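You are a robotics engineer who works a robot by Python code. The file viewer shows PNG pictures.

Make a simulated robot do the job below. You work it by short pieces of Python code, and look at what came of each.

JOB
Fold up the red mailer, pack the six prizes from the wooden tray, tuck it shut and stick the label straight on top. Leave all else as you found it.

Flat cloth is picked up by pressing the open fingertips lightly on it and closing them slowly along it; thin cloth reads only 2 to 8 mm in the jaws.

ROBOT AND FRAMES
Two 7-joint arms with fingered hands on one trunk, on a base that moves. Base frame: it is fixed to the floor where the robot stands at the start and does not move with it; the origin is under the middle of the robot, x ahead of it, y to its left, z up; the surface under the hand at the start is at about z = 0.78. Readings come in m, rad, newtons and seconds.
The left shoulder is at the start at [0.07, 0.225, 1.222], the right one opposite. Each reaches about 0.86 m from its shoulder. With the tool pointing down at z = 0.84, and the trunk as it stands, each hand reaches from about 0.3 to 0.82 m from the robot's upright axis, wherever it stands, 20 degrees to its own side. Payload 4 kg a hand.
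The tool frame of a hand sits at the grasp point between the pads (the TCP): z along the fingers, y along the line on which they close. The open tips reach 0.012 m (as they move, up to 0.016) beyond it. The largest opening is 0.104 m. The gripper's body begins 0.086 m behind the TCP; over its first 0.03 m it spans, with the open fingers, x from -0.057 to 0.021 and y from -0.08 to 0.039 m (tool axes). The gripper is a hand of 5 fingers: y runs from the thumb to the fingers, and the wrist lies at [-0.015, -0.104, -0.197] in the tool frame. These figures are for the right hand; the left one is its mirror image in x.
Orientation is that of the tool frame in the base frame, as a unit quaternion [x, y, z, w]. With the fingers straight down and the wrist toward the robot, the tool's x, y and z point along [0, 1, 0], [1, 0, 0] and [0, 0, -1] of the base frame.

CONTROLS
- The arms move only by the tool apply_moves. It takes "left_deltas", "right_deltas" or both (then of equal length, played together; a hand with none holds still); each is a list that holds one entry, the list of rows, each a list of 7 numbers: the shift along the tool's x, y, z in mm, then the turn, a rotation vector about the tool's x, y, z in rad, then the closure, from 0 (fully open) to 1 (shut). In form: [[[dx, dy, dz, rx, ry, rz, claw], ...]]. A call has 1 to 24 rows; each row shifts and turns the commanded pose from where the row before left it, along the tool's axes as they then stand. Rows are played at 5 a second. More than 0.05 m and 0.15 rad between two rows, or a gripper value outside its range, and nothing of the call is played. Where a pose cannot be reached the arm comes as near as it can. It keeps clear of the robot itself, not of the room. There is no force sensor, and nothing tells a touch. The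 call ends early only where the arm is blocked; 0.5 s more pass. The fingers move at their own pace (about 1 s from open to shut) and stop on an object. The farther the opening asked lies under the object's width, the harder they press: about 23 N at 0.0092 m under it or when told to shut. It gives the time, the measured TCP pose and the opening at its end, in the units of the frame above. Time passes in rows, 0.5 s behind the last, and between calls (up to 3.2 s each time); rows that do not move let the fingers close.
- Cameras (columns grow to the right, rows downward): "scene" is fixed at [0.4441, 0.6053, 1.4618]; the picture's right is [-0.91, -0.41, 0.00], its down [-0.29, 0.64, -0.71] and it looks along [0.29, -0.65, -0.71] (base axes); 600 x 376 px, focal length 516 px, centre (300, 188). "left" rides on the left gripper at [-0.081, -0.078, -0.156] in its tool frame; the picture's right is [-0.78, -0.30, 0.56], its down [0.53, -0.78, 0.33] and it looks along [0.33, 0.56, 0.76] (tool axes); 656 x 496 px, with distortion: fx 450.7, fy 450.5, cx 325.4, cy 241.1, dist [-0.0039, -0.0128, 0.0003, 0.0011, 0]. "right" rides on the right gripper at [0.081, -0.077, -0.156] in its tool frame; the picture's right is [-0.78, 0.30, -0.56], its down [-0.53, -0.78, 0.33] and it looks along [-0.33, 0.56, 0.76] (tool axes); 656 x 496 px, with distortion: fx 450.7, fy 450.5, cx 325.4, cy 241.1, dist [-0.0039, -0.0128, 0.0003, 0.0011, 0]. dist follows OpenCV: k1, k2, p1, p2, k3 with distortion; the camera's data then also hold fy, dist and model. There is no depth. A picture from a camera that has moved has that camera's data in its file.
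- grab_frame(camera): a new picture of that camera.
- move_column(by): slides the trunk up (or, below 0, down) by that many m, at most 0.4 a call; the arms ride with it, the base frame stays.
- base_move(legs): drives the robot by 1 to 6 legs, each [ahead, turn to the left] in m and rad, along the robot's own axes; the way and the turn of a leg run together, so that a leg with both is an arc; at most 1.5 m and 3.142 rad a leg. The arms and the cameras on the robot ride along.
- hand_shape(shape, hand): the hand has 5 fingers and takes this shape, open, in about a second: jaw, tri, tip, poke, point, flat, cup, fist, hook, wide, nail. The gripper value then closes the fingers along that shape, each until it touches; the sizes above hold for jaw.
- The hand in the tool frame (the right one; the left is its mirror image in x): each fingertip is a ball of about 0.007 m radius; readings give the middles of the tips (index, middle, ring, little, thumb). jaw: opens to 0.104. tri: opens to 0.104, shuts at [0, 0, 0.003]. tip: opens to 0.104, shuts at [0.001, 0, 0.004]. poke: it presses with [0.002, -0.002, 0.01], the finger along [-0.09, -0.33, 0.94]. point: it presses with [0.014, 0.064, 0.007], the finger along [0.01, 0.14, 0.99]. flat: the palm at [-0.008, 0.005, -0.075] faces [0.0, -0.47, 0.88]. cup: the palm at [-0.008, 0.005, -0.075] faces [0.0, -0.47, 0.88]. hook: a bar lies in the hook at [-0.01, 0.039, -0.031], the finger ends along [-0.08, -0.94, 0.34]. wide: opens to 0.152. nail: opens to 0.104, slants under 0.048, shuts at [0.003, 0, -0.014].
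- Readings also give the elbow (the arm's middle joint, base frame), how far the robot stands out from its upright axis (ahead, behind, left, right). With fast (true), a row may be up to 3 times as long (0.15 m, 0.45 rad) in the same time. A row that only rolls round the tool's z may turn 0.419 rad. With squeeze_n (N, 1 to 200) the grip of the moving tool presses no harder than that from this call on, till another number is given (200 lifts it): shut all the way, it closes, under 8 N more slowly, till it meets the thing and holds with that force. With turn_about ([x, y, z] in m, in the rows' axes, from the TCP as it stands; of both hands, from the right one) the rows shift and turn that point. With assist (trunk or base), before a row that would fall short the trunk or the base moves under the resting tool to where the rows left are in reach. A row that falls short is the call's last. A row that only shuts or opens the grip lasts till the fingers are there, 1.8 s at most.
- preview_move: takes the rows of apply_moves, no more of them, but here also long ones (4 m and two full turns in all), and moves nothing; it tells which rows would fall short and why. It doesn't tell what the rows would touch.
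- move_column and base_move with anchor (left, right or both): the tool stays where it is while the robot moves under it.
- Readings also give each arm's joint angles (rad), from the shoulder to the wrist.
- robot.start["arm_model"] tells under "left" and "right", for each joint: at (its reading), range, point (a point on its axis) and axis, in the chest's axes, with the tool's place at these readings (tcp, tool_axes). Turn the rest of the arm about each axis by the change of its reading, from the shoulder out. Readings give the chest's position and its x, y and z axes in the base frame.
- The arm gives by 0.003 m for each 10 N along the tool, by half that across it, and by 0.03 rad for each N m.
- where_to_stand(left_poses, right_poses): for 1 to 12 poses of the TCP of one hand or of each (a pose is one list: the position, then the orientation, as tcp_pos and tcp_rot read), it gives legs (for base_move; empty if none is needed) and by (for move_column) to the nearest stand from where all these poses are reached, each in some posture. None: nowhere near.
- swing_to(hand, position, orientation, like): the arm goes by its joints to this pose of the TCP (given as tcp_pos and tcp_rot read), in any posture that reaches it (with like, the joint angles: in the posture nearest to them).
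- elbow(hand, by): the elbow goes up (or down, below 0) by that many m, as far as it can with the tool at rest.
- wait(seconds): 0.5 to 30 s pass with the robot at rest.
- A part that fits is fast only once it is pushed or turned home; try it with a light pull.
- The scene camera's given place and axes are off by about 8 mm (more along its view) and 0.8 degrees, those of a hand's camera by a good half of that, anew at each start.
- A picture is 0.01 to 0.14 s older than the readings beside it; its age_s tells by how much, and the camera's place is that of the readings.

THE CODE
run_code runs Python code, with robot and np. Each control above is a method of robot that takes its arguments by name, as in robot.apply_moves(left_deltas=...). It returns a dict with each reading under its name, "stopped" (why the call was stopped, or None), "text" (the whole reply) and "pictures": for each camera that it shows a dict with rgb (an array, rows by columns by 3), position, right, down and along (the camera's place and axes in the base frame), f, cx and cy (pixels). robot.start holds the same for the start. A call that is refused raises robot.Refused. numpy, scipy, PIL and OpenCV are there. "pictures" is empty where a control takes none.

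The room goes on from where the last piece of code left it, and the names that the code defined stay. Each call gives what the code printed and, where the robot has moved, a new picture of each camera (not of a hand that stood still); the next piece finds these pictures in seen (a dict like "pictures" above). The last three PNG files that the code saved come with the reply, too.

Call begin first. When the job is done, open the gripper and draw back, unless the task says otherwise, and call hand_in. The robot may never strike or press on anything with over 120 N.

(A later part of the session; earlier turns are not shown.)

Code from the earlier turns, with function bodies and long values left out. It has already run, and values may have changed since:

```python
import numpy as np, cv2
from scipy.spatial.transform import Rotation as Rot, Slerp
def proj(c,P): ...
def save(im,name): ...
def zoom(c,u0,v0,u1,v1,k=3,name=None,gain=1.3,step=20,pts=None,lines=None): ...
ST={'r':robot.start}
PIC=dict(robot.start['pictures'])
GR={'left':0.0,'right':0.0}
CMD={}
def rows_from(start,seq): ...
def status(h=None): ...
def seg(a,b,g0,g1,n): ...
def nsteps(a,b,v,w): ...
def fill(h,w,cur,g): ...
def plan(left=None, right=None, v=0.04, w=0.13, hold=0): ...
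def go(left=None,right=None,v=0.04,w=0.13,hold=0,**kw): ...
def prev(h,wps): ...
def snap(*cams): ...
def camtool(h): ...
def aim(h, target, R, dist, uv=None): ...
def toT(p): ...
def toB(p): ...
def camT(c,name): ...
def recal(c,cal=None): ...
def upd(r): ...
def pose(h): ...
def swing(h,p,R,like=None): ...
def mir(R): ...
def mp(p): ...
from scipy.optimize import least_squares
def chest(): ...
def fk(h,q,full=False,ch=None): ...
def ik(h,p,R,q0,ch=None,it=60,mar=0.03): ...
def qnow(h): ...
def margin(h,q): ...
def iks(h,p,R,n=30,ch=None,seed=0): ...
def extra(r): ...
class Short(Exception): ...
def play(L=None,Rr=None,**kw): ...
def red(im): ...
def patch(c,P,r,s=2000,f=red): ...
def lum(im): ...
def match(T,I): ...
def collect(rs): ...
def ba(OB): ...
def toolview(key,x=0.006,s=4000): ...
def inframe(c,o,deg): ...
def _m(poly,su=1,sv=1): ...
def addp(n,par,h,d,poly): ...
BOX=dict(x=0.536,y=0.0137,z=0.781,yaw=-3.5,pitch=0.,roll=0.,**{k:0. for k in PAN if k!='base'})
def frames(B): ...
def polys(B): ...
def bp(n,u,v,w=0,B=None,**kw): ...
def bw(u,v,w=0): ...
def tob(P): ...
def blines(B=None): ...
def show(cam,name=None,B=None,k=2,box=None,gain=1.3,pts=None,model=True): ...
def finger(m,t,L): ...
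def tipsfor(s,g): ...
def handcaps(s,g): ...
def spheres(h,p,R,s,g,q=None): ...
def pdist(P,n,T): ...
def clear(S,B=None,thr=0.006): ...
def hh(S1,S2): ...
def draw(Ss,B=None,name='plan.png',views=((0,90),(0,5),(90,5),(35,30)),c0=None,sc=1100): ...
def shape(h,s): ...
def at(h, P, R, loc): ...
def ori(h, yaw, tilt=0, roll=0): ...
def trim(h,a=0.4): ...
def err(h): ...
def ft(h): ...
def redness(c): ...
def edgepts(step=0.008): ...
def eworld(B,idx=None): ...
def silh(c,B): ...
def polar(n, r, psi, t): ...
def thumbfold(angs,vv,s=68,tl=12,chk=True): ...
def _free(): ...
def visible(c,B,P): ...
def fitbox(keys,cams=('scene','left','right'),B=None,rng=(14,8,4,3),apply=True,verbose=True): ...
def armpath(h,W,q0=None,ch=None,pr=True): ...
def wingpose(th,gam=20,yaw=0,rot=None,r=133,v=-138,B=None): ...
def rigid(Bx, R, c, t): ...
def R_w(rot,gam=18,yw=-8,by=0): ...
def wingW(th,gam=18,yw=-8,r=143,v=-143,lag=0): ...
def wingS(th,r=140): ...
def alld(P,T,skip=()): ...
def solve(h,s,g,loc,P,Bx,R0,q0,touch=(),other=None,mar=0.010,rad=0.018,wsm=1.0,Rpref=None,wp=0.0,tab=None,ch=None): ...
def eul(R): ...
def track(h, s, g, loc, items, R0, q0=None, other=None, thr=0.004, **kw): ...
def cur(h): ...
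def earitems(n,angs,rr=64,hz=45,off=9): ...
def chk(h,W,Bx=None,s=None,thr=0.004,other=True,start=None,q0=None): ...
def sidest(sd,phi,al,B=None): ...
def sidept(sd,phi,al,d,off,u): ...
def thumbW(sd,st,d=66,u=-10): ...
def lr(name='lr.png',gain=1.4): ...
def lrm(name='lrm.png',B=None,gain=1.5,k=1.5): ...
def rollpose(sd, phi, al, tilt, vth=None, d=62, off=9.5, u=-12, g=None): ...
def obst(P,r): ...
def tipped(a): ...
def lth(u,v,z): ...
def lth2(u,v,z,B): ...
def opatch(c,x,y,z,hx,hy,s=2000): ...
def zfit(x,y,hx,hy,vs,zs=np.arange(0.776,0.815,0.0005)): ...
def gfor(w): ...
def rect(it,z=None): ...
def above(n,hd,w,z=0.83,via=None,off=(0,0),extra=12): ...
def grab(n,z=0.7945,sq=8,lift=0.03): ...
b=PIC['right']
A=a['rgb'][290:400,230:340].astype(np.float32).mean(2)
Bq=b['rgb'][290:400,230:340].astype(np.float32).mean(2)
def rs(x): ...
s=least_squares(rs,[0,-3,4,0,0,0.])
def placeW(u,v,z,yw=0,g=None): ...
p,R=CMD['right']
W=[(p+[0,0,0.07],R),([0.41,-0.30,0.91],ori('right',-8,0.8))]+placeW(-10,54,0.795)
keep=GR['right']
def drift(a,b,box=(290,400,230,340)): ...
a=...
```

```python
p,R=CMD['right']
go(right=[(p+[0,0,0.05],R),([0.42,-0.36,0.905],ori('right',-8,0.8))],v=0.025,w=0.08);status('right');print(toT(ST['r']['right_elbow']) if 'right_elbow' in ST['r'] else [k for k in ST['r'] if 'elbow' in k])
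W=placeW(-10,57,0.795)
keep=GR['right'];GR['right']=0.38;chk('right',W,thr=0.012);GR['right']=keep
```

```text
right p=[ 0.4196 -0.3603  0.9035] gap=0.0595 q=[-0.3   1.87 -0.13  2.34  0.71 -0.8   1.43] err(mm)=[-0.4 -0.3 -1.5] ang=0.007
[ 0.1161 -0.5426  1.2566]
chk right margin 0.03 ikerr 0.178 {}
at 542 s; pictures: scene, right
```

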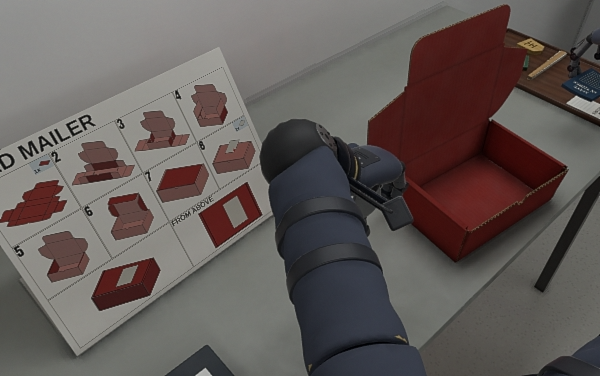

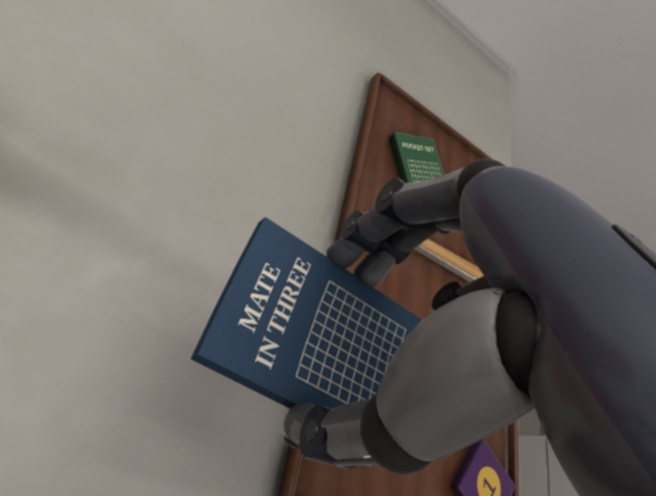

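```python
r=upd(robot.elbow(hand='right',by=-0.2));print(extra(r));status('right');print(toT(ST['r']['right_elbow']))
def chkg(W,g,**k):
    keep=GR['right'];GR['right']=g;o=chk('right',W,**k);GR['right']=keep;return o
chkg(W,0.38,thr=0.012);print(prev('right',W)[:40])
```

```text
['right hand out of reach, approached as far as the arm can: row 1']
right p=[ 0.4194 -0.3602  0.9034] gap=0.0597 q=[ 0.33  1.61 -0.6   2.35  0.79 -1.    1.16] err(mm)=[-0.6 -0.2 -1.6] ang=0.003
[ 0.0811 -0.5535  1.1696]
chk right margin 0.03 ikerr 0.000 {}
every row is in reach
right fingertips a
at 545 s; pictures: scene
```

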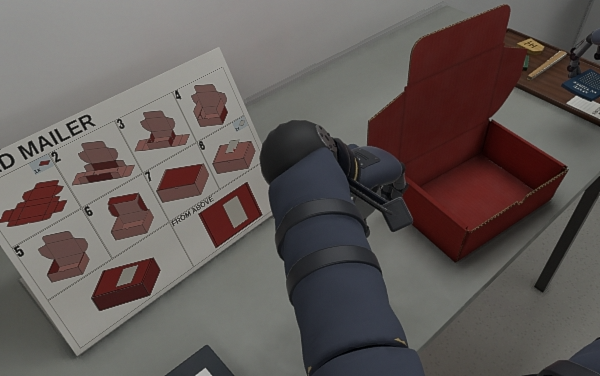

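```python
W=placeW(-9,53,0.795)
go(right=W[:1],v=0.025,w=0.08);status('right')
go(right=W[1:],v=0.015);status('right');snap()
lrm(gain=1.6)
```

```text
right p=[0.427  0.0271 0.9043] gap=0.0589 q=[ 1.07  0.18 -1.38  2.06  0.47 -2.01  1.64] err(mm)=[-0.2 -0.1 -0.7] ang=0.007
right p=[0.4411 0.0287 0.8056] gap=0.0596 q=[ 1.    0.23 -1.57  1.91  0.35 -1.76  1.71] err(mm)=[ 1.9  1.5 -1.4] ang=0.002
at 550 s; pictures: scene, right, lrm.png
```

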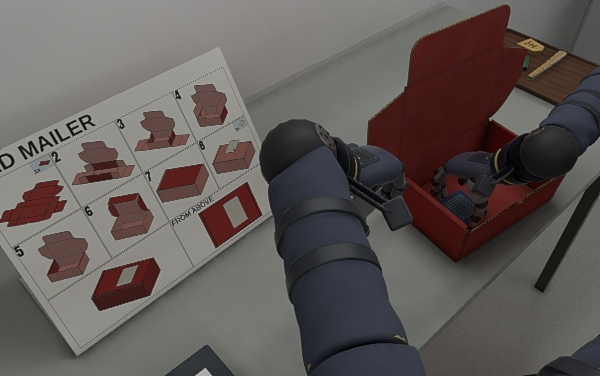

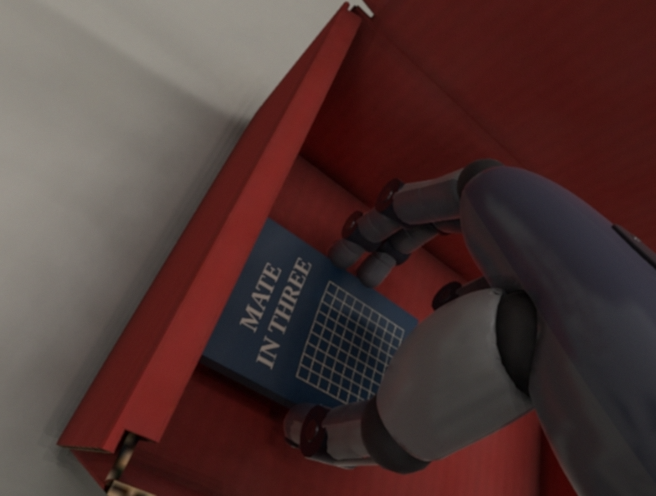

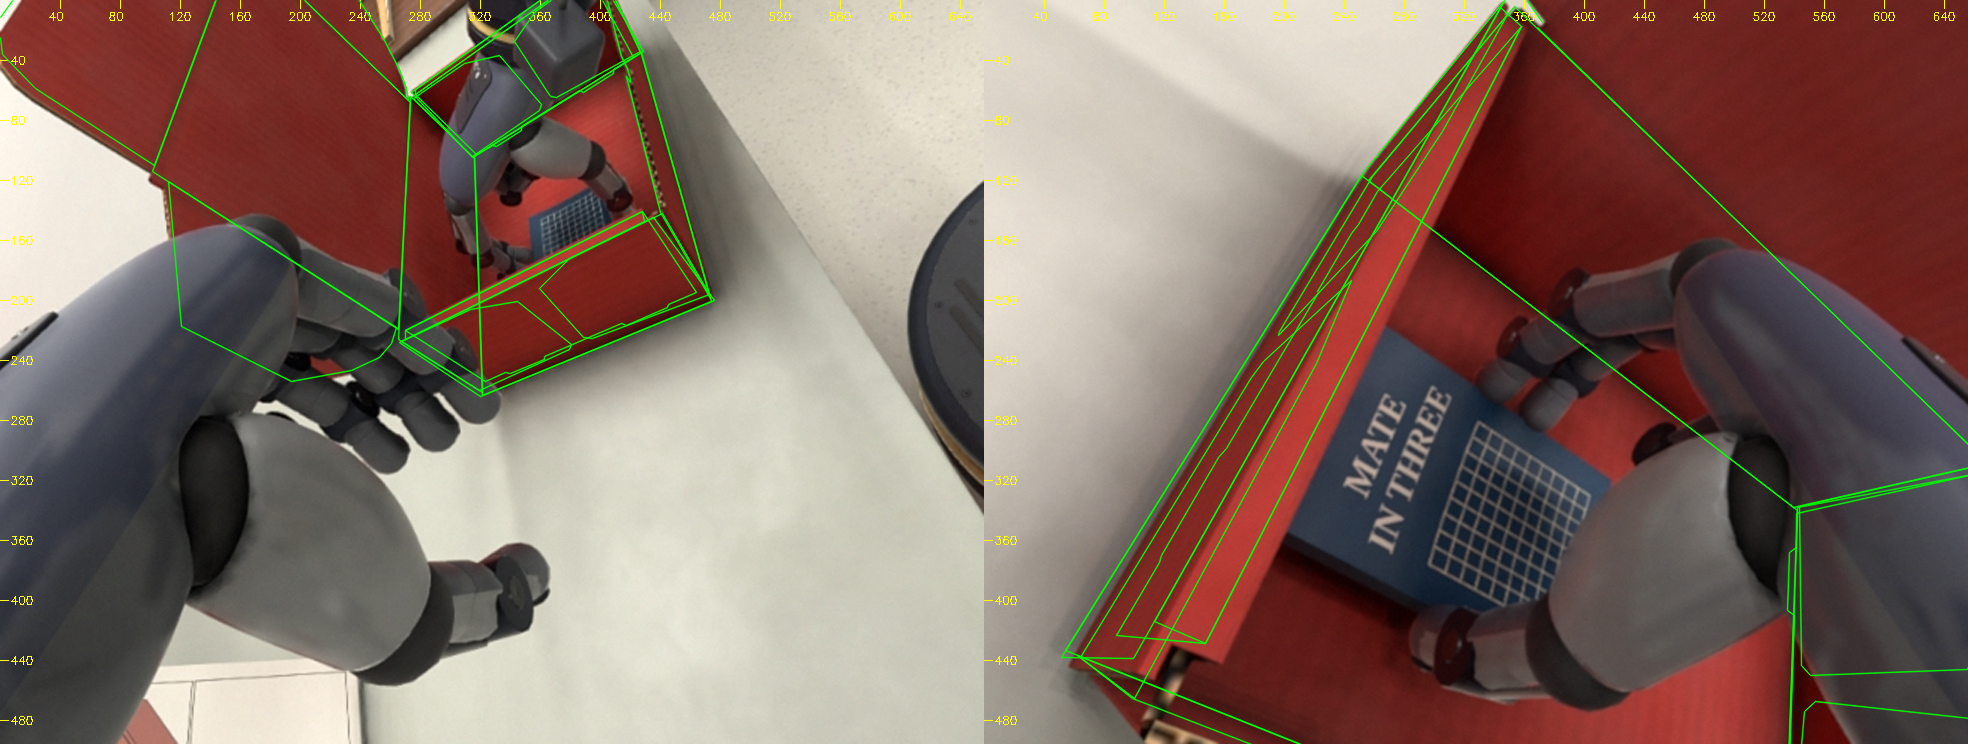

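```python
def release(z,w,extra=11):
    p,R=CMD['right']
    go(right=[(np.r_[p[:2],z],R)],v=0.004);print('set',err('right'),pose('right')[0])
    go(right=[(None,None,gfor(w+extra))],hold=3);print('gap',ST['r']['right_finger_gap'])
    go(right=[(np.r_[p[:2],z+0.02],R),(np.r_[p[0]-0.008,p[1],0.905],R)],v=0.02)
    snap('right','left');lr(gain=1.6)
release(0.7955,65.5)
VIA=[([0.42,-0.33,0.91],ori('right',-15,0.8))]
above('green',-62.3,57,via=VIA)
```

```text
set [-0.  -0.2  0.7] [0.4392 0.027  0.7962]
gap 0.0774
every row is in reach right fingertips at the last pose, as now bent (base frame): [[0.442
chk right margin 0.06 ikerr 0.000 {}
right p=[ 0.6527 -0.5012  0.829 ] gap=0.0689 q=[ 1.28  0.84 -1.53  1.06  0.8  -1.21  1.52] err(mm)=[ 0.9 -0.3 -1. ] ang=0.004
at 559 s; pictures: scene, right, lr.png, z.png
```

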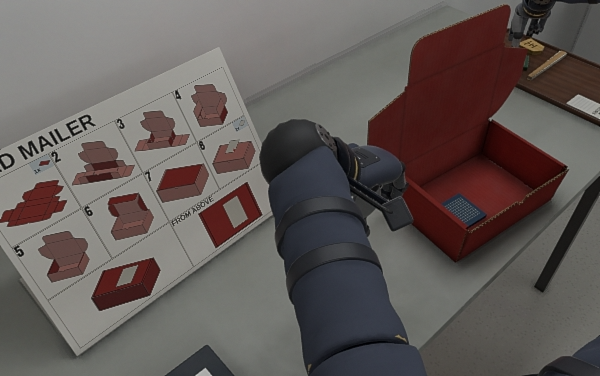

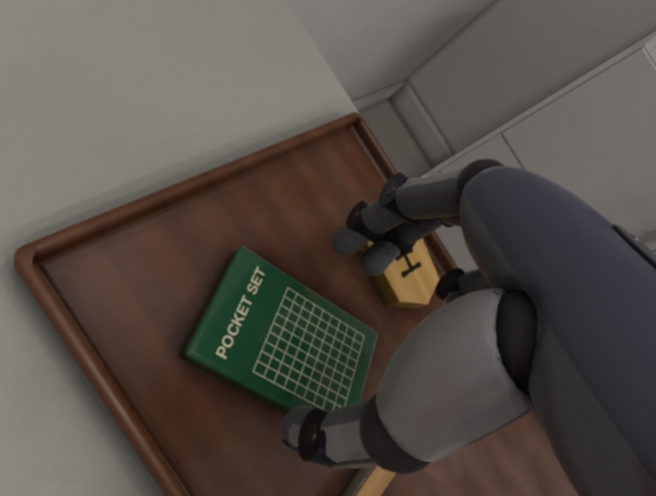

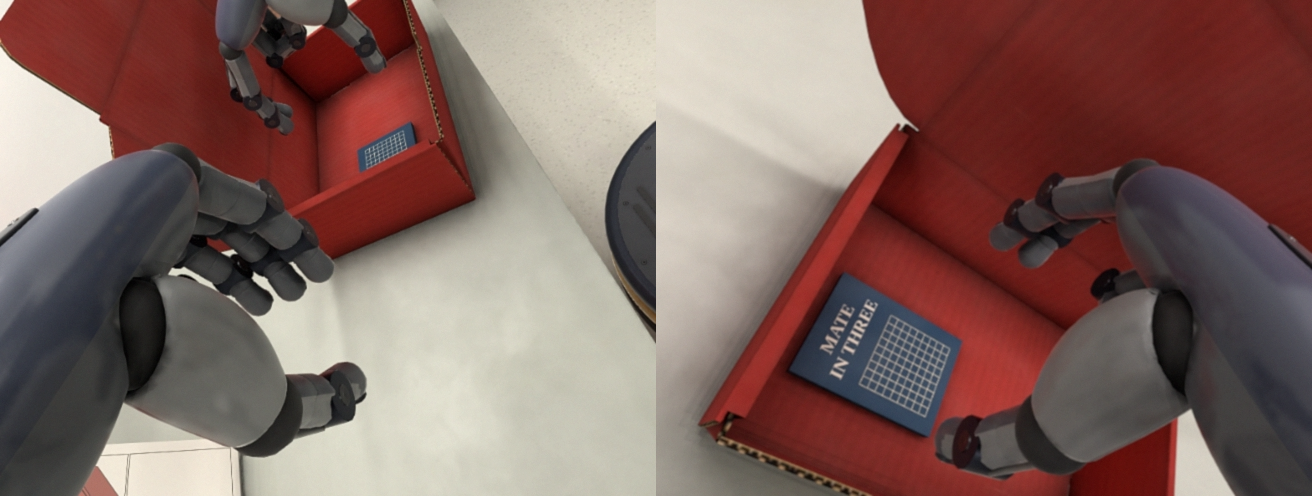

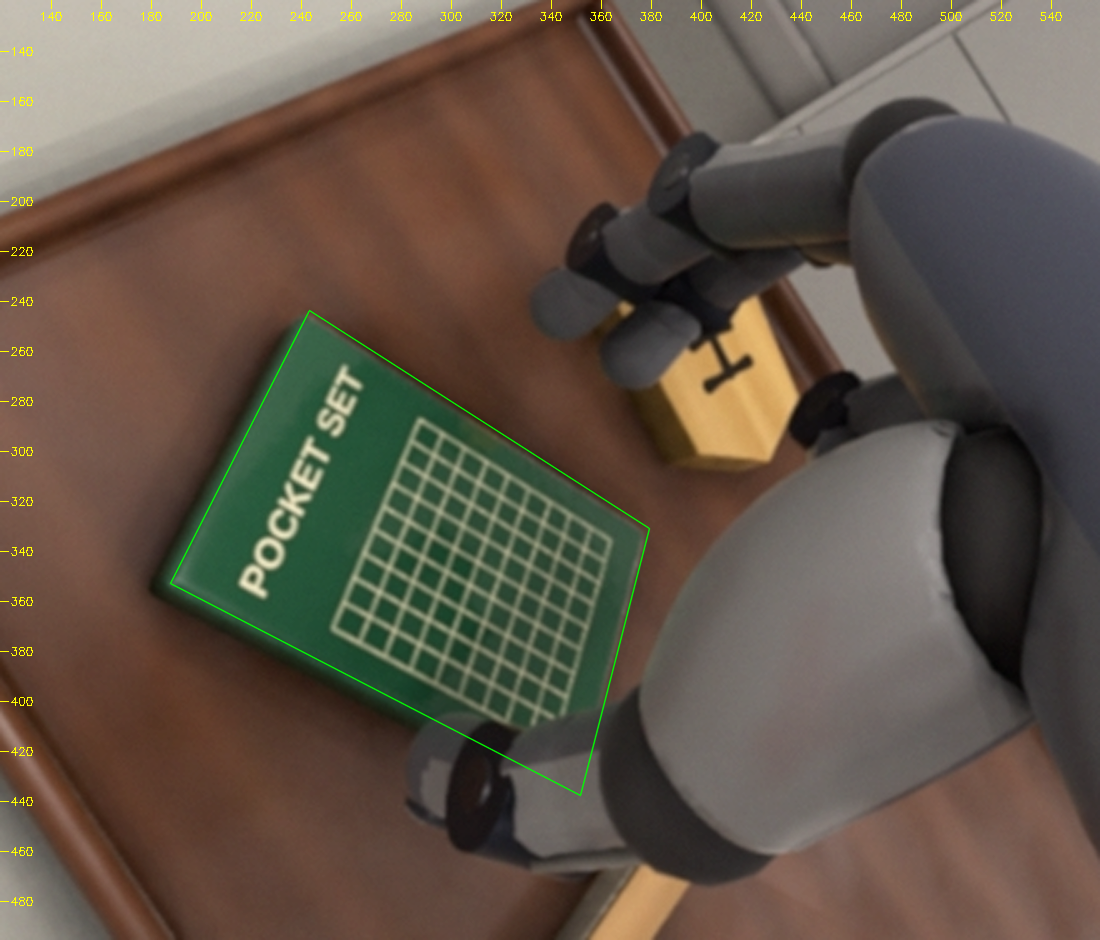

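```python
grab('green',z=0.797)
```

```text
down [ 0.3 -1.  -1.8] [ 0.5 -0.5  0.2] [ 0.6519 -0.5013  0.7972]
gap 0.0527 [-0.1 -0.1 -1.1] [[8, 32, 4], [-9, 32, 3], [-25, -7, -59], [-36, -7, -64], [0, -36, 2]]
gap 0.0521
at 564 s; pictures: scene, right, z.png
```

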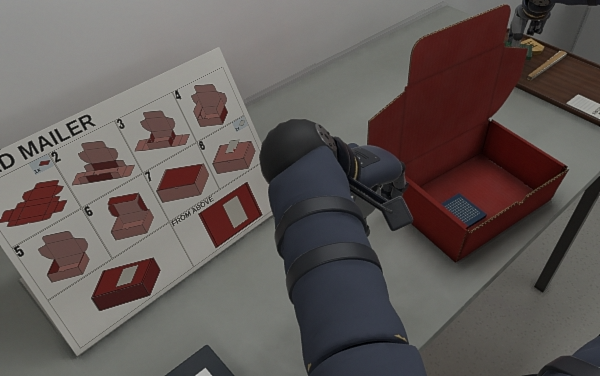

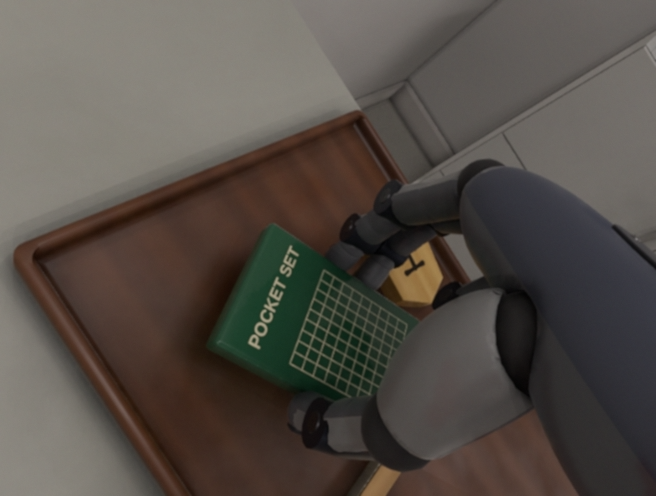

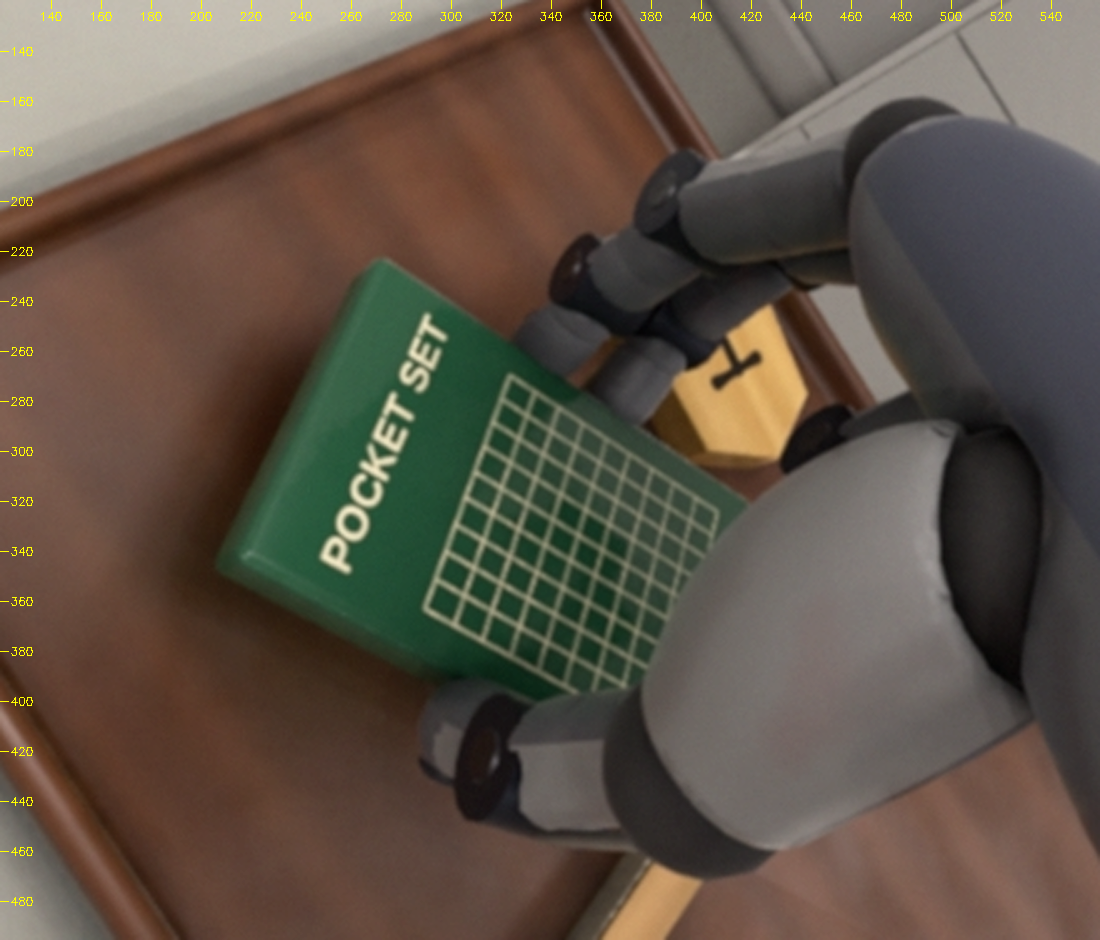

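```python
def carry(u,v,z,g,yw=0):
    p,R=CMD['right']
    W=[(np.r_[p[:2],0.87],R),([0.43,-0.34,0.905],ori('right',-8+min(yw,30),0.8))]+placeW(u,v,z,yw)
    bad=chkg(W,g,thr=0.005);t=prev('right',W);print(t[:40].replace('\n',' '))
    if (bad and min(x[0] for x in bad.values())<2) or not t.startswith('every'): raise Short()
    go(right=W[:3],v=0.025,w=0.08);print('gap',ST['r']['right_finger_gap'])
    go(right=W[3:],v=0.015);status('right')
carry(-12,-53,0.7958,0.48)
release(0.7958,57)
above('fan',0.6,15,via=VIA,off=(0,-0.008),extra=14)
```

```text
chk right margin 0.06 ikerr 0.000 {}
every row is in reach right fingertips a
gap 0.0518
right p=[ 0.4229 -0.0753  0.8067] gap=0.0514 q=[ 1.14  0.55 -1.74  2.18  0.41 -1.64  1.84] err(mm)=[ 1.4  2.1 -1.1] ang=0.006
set [ 0.6  0.4 -1. ] [ 0.4221 -0.0769  0.7948]
gap 0.0681
every row is in reach right fingertips at the last pose, as now bent (base frame): [[0.381
chk right margin 0.05 ikerr 0.000 {}
right p=[ 0.5754 -0.5536  0.8272] gap=0.0299 q=[ 1.22  1.26 -1.55  1.22  1.65 -0.57 -0.11] err(mm)=[-1.6 -0.1 -2.8] ang=0.003
at 581 s; pictures: scene, right, lr.png, z.png
```

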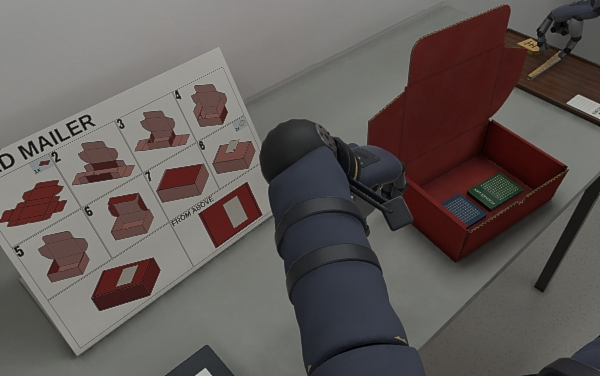

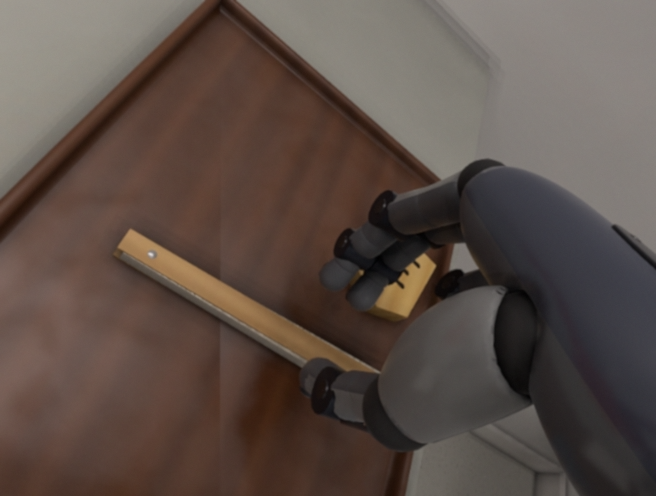

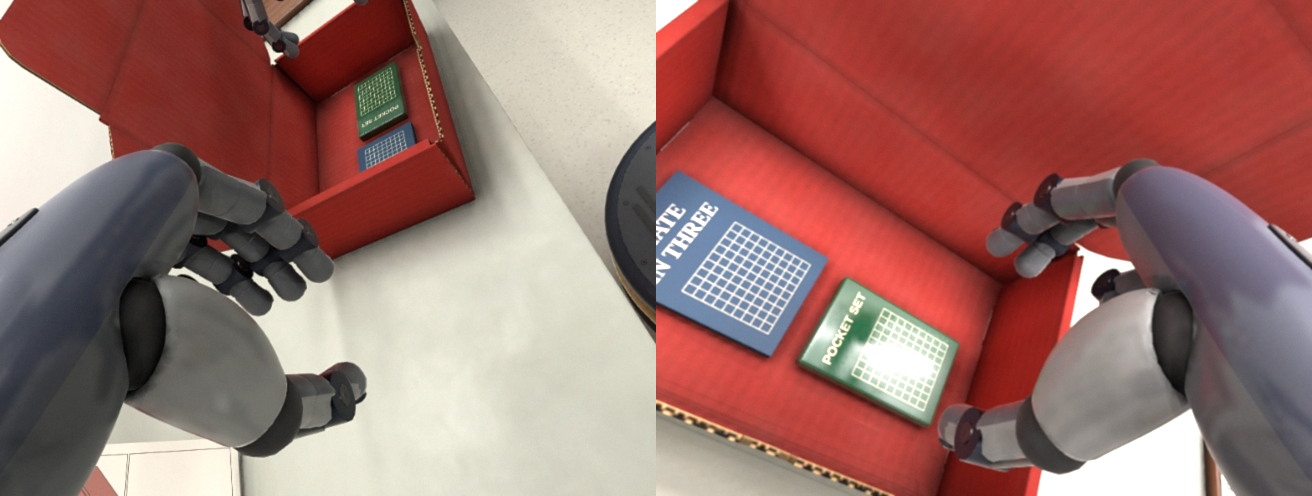

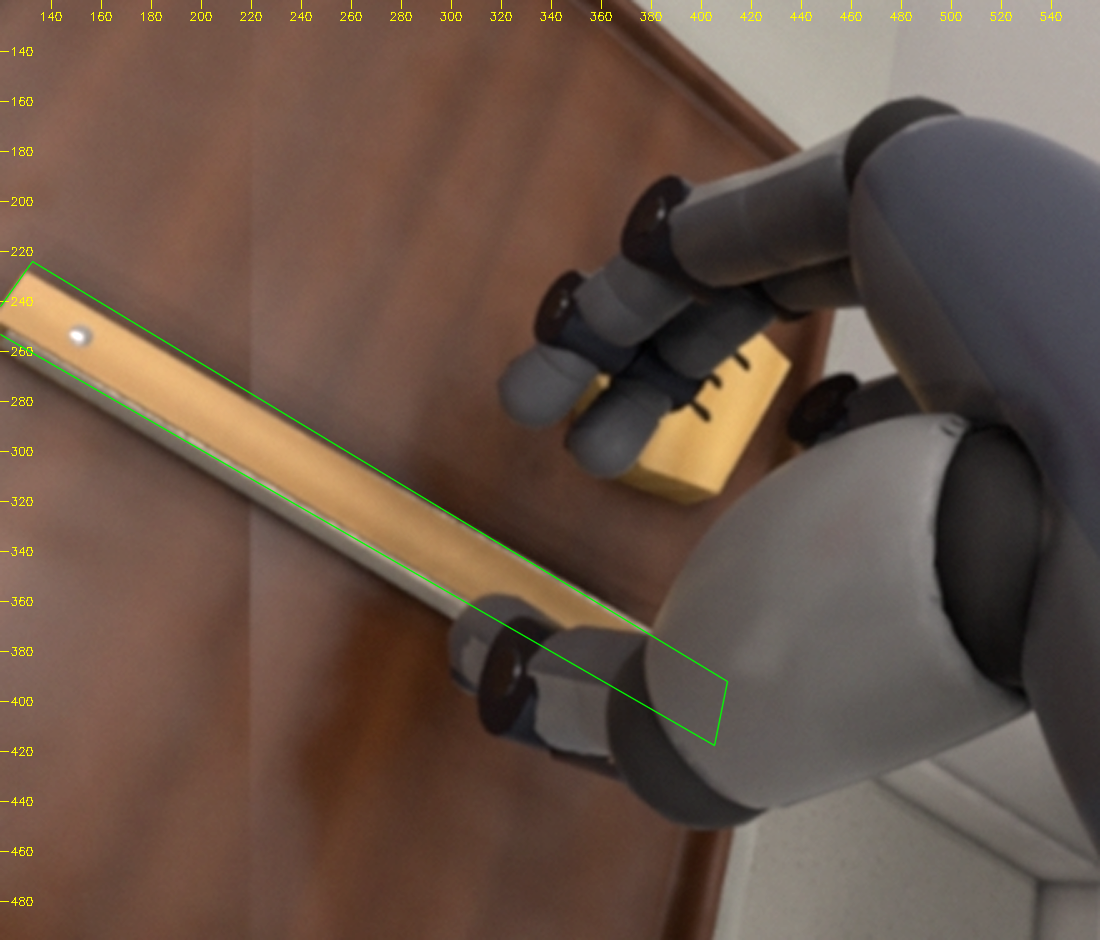

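```python
go(right=[(None,ori('right',0.6,2.5))])
grab('fan',z=0.7975)
for u_,tl in [(42,8),(40,8)]:
    R=ori('right',BOX['yaw'],tl);P=bw(u_,-5);P[2]=0.796
    print(u_,clear(spheres('right',P,R,'tri',0.75),BOX,0.012))
```

```text
down [-0.2 -1.3 -3.9] [-1.1  0.1  0.9] [ 0.5758 -0.5528  0.7984]
gap 0.0074 [-1.4  0.2  1.1] [[8, 10, 4], [-7, 10, 4], [-24, -8, -62], [-36, -8, -67], [0, -15, 3]]
gap 0.0074
42 [('B', 'f1', -3), ('base', 'th', 1), ('table', 'th', 3), ('B', 'f0', 4), ('lid', 'f1', 5), ('base', 'f1', 6), ('base', 'f0', 6), ('table', 'f1', 8), ('table', 'f0', 8), ('lid', 'f0', 9), ('lid', 'palm', 11)]
40 [('B', 'f1', -1), ('base', 'th', 1), ('table', 'th', 3), ('base', 'f1', 6), ('base', 'f0', 6), ('B', 'f0', 6), ('lid', 'f1', 6), ('table', 'f1', 8), ('table', 'f0', 8), ('lid', 'f0', 11)]
at 587 s; pictures: scene, right, z.png
```

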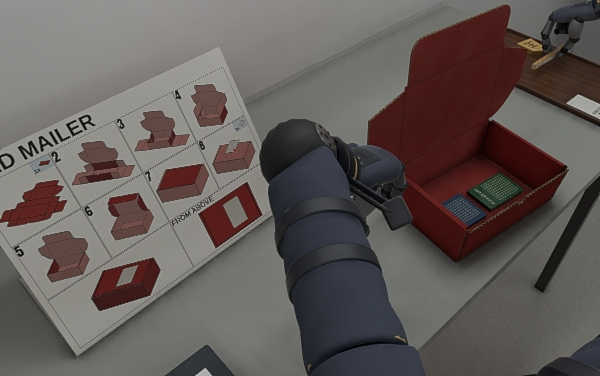

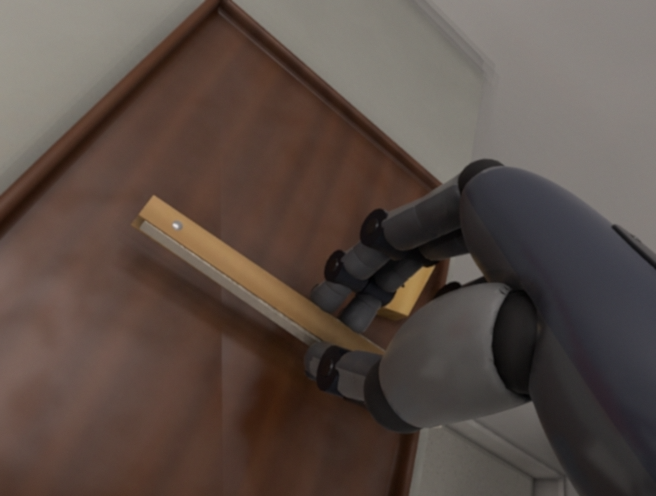

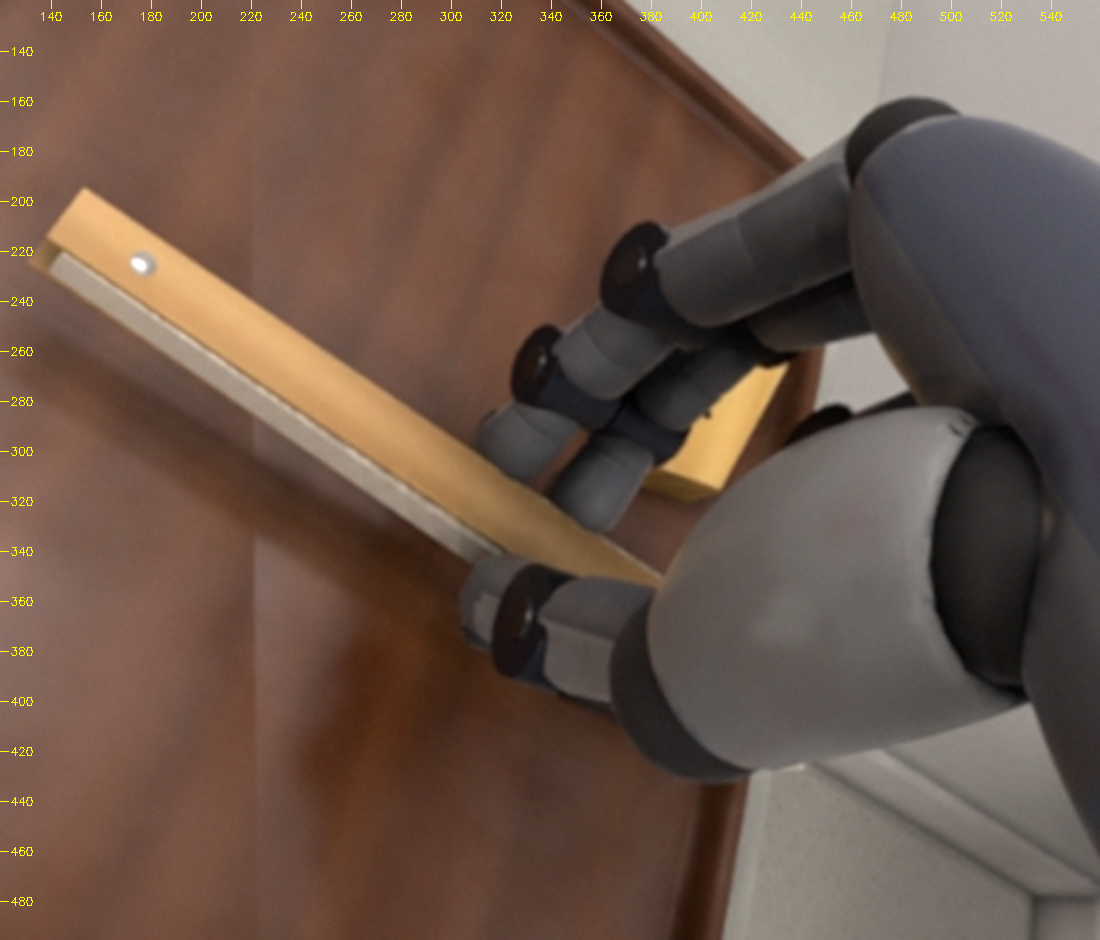

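```python
p,R=CMD['right'];Rf=ori('right',BOX['yaw'],10)
W=[(np.r_[p[:2],0.87],R),([0.42,-0.34,0.905],ori('right',-8,3)),(bw(-5,-1,125),ori('right',BOX['yaw'],5))]
print(chkg(W,0.9,thr=0.008),prev('right',W)[:30])
go(right=W,v=0.025,w=0.08);snap('right','left');status('right')
def boxortho(c,z,s=4,name=None,gain=1.4,B=None,ur=(-100,100),vr=(-140,140)):
    B=B or BOX;R,t=frames(B)['base'];H=int((ur[1]-ur[0])*s);Wd=int((vr[1]-vr[0])*s)
    U,Vv=np.meshgrid(ur[1]-np.arange(H)/s,vr[1]-np.arange(Wd)/s,indexing='ij')
    P=np.stack([U.ravel(),Vv.ravel(),np.zeros(U.size)],1)/1000@R.T+t;P[:,2]=z
    uv=np.nan_to_num(proj(c,P).reshape(H,Wd,2),nan=-10).astype(np.float32)
    im=np.clip(cv2.remap(c['rgb'],uv[...,0],uv[...,1],cv2.INTER_CUBIC)*gain,0,255).astype(np.uint8);ov=im.copy()
    for u in range(-200,201,20):
        r=int((ur[1]-u)*s);cv2.line(ov,(0,r),(Wd,r),(0,255,255),1);cv2.putText(im,str(u),(2,r-2),0,0.45,(255,255,0),1);cv2.putText(ov,str(u),(2,r-2),0,0.45,(255,255,0),1)
    for v in range(-200,201,20):
        r=int((vr[1]-v)*s);cv2.line(ov,(r,0),(r,H),(0,255,255),1);cv2.putText(im,str(v),(r+2,12),0,0.45,(255,255,0),1);cv2.putText(ov,str(v),(r+2,12),0,0.45,(255,255,0),1)
    im=cv2.addWeighted(im,0.75,ov,0.25,0)
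    if name: save(im,name)
    return im
boxortho(PIC['right'],0.792,name='bo.png');boxortho(PIC['left'],0.794,name='bl.png');
```

```text
chk right margin 0.04 ikerr 0.000 {}
{} every row is in reach
right fi
right p=[ 0.4352 -0.0264  0.9043] gap=0.0068 q=[ 1.26  0.38 -1.57  2.2   0.56 -1.88  1.8 ] err(mm)=[-0.5  0.4 -1.7] ang=0.004
at 594 s; pictures: scene, right, bo.png, bl.png
```

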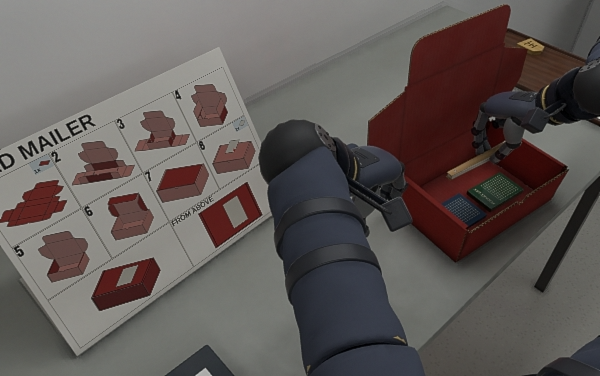

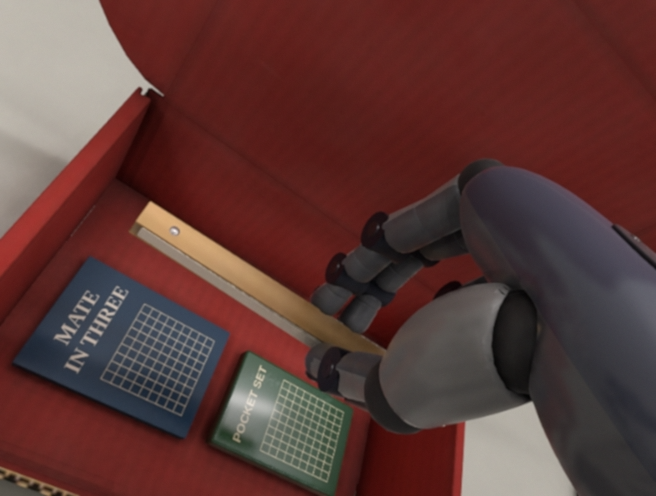

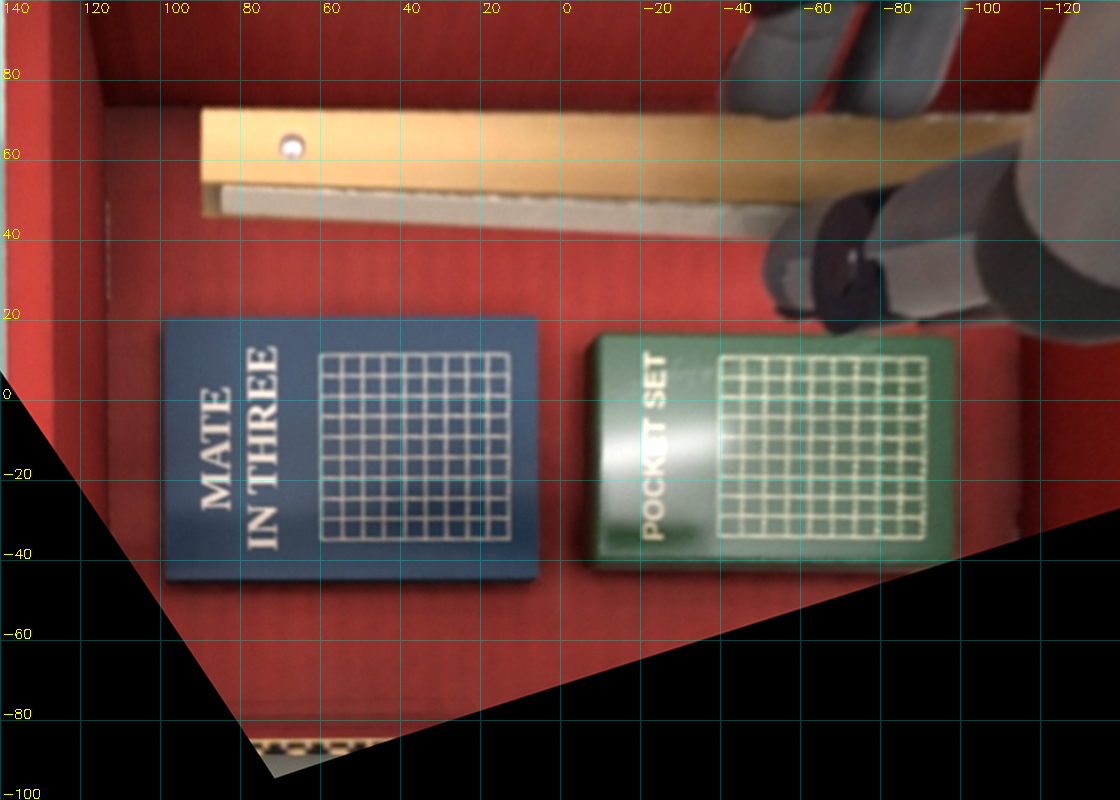

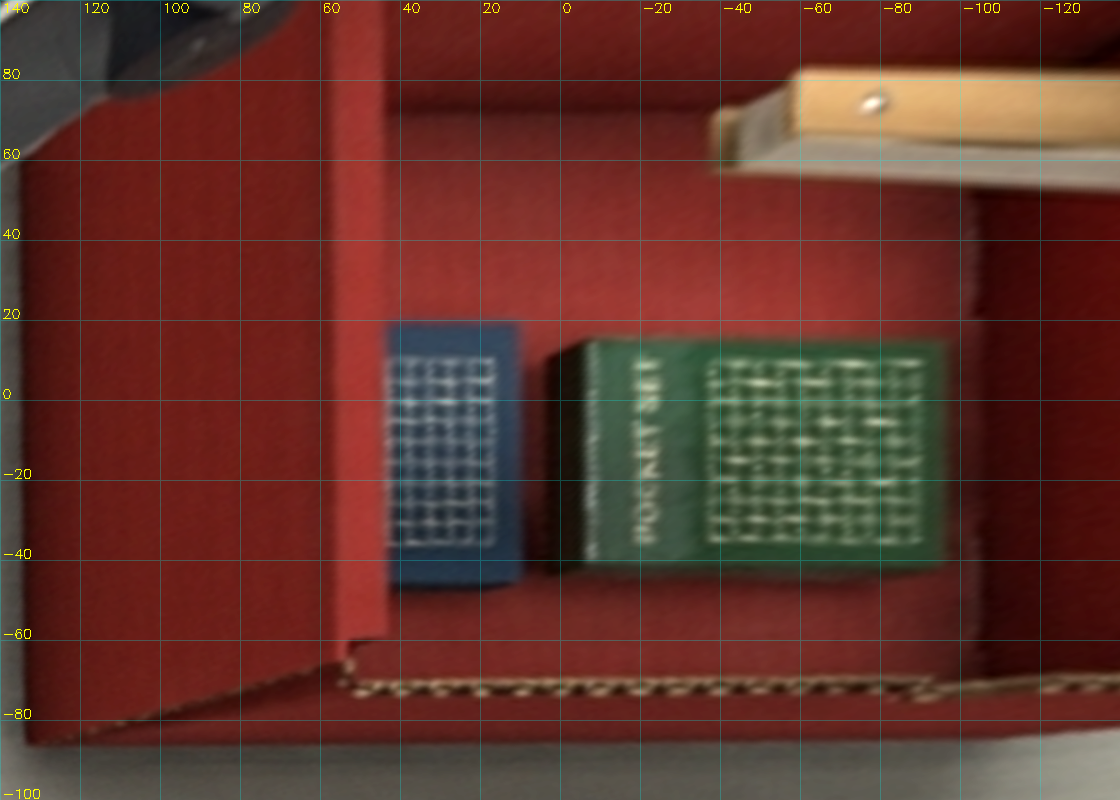

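```python
Rf=ori('right',BOX['yaw'],11);P=bw(39,-2);P[2]=0.7975
print(clear(spheres('right',P,Rf,'tri',0.79),BOX,0.008))
W=[(bw(25,-2,110),Rf),(bw(37,-2,50),Rf),(P+[0,0,0.01],Rf)]
print(chkg(W,0.9,thr=0.008),prev('right',W)[:30])
go(right=W,v=0.015);status('right')
go(right=[(P,Rf)],v=0.004);print(err('right'),pose('right')[0])
go(right=[(None,None,0.79)],hold=3);print(ST['r']['right_finger_gap'])
go(right=[(P+[-0.001,0,0.02],Rf),(bw(20,-2,70),Rf),(bw(-5,-2,125),ori('right',BOX['yaw'],4))],v=0.015)
snap('right');boxortho(PIC['right'],0.793,name='bo.png')
above('pad',-1.3,80.5,via=VIA)
```

```text
[('base', 'th', 2), ('B', 'f1', 3), ('table', 'th', 4), ('base', 'f1', 8)]
chk right margin 0.16 ikerr 0.000 {}
{} every row is in reach
right fi
right p=[ 0.481  -0.0345  0.8089] gap=0.0068 q=[ 1.14  0.39 -1.76  1.98  0.24 -1.64  1.84] err(mm)=[ 1.9 -0.6  1.4] ang=0.004
[0.3 0.  2. ] [ 0.4794 -0.0338  0.7995]
0.02
every row is in reach right fingertips at the last pose, as now bent (base frame): [[0.261
chk right margin 0.06 ikerr 0.000 {}
right p=[ 0.425  -0.454   0.8267] gap=0.0942 q=[ 1.06  1.65 -1.58  2.02  0.84 -0.54  0.82] err(mm)=[-0.2 -0.5 -3.3] ang=0.006
at 605 s; pictures: scene, right, bo.png, z.png
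```

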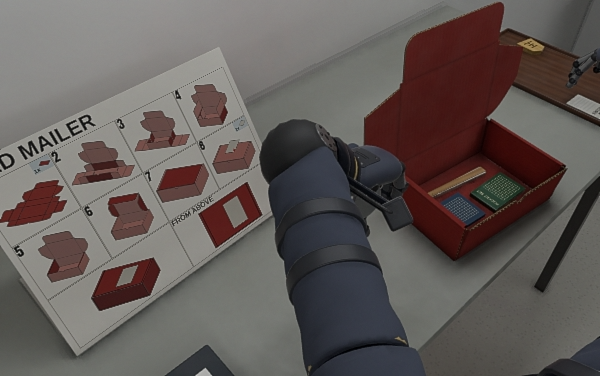

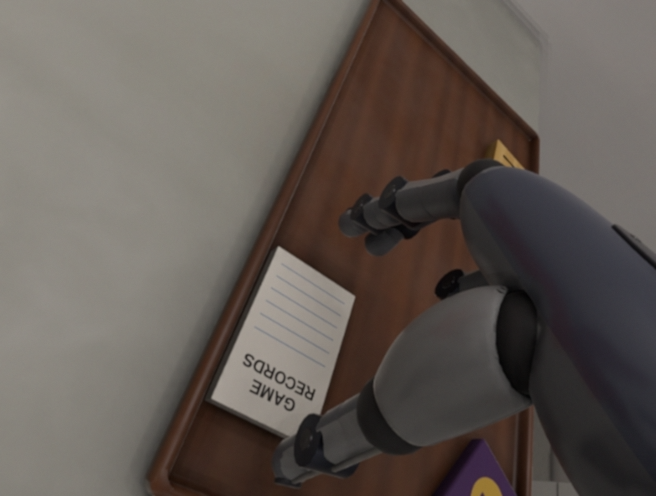

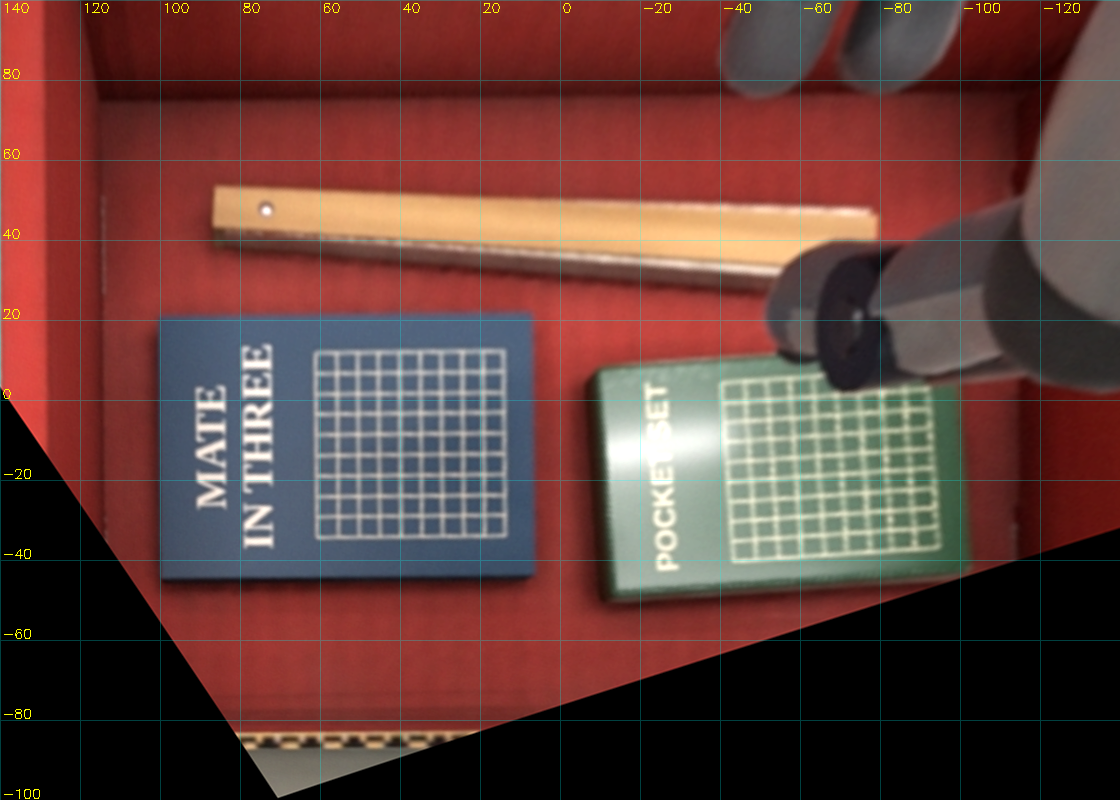

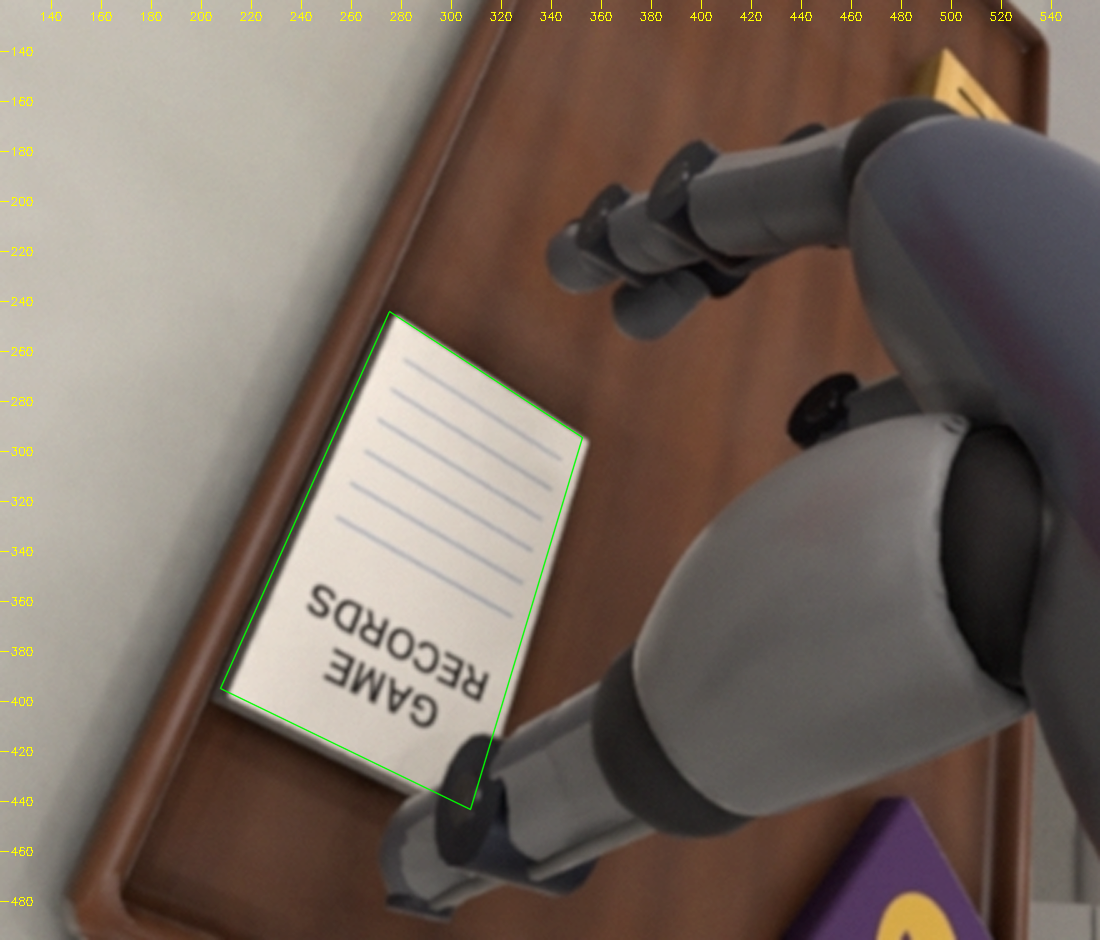

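```python
p,R=CMD['right'];go(right=[(p+[0,-0.001,0],ori('right',-1.3,1.2))])
grab('pad',z=0.7945,lift=0.018)
for i in range(2):
    a=PIC['right'];upd(robot.wait(seconds=2));snap('right');print(drift(a,PIC['right'],(300,420,240,340)),ST['r']['right_finger_gap'],np.round(ft('right')[[0,1,4]],1).tolist())
zoom(PIC['right'],160,190,440,496,3.5,'z.png',gain=1.2);
```

```text
down [ 0.5 -1.4 -2. ] [-0.4 -0.4  0.4] [ 0.4246 -0.4547  0.7949]
gap 0.0753 [-0.4 -0.3  0.8] [[9, 44, 5], [-9, 44, 4], [-26, -7, -55], [-36, -8, -61], [-1, -50, 2]]
gap 0.0748
[-0.17 -0.8 ] 0.0744 [[9.0, 42.2, 3.9], [-8.9, 43.5, 3.9], [0.4, -48.0, 3.7]]
[-0.03  0.03] 0.0744 [[9.0, 42.2, 3.9], [-8.9, 43.5, 3.9], [0.4, -48.0, 3.7]]
at 614 s; pictures: scene, right, z.png
```

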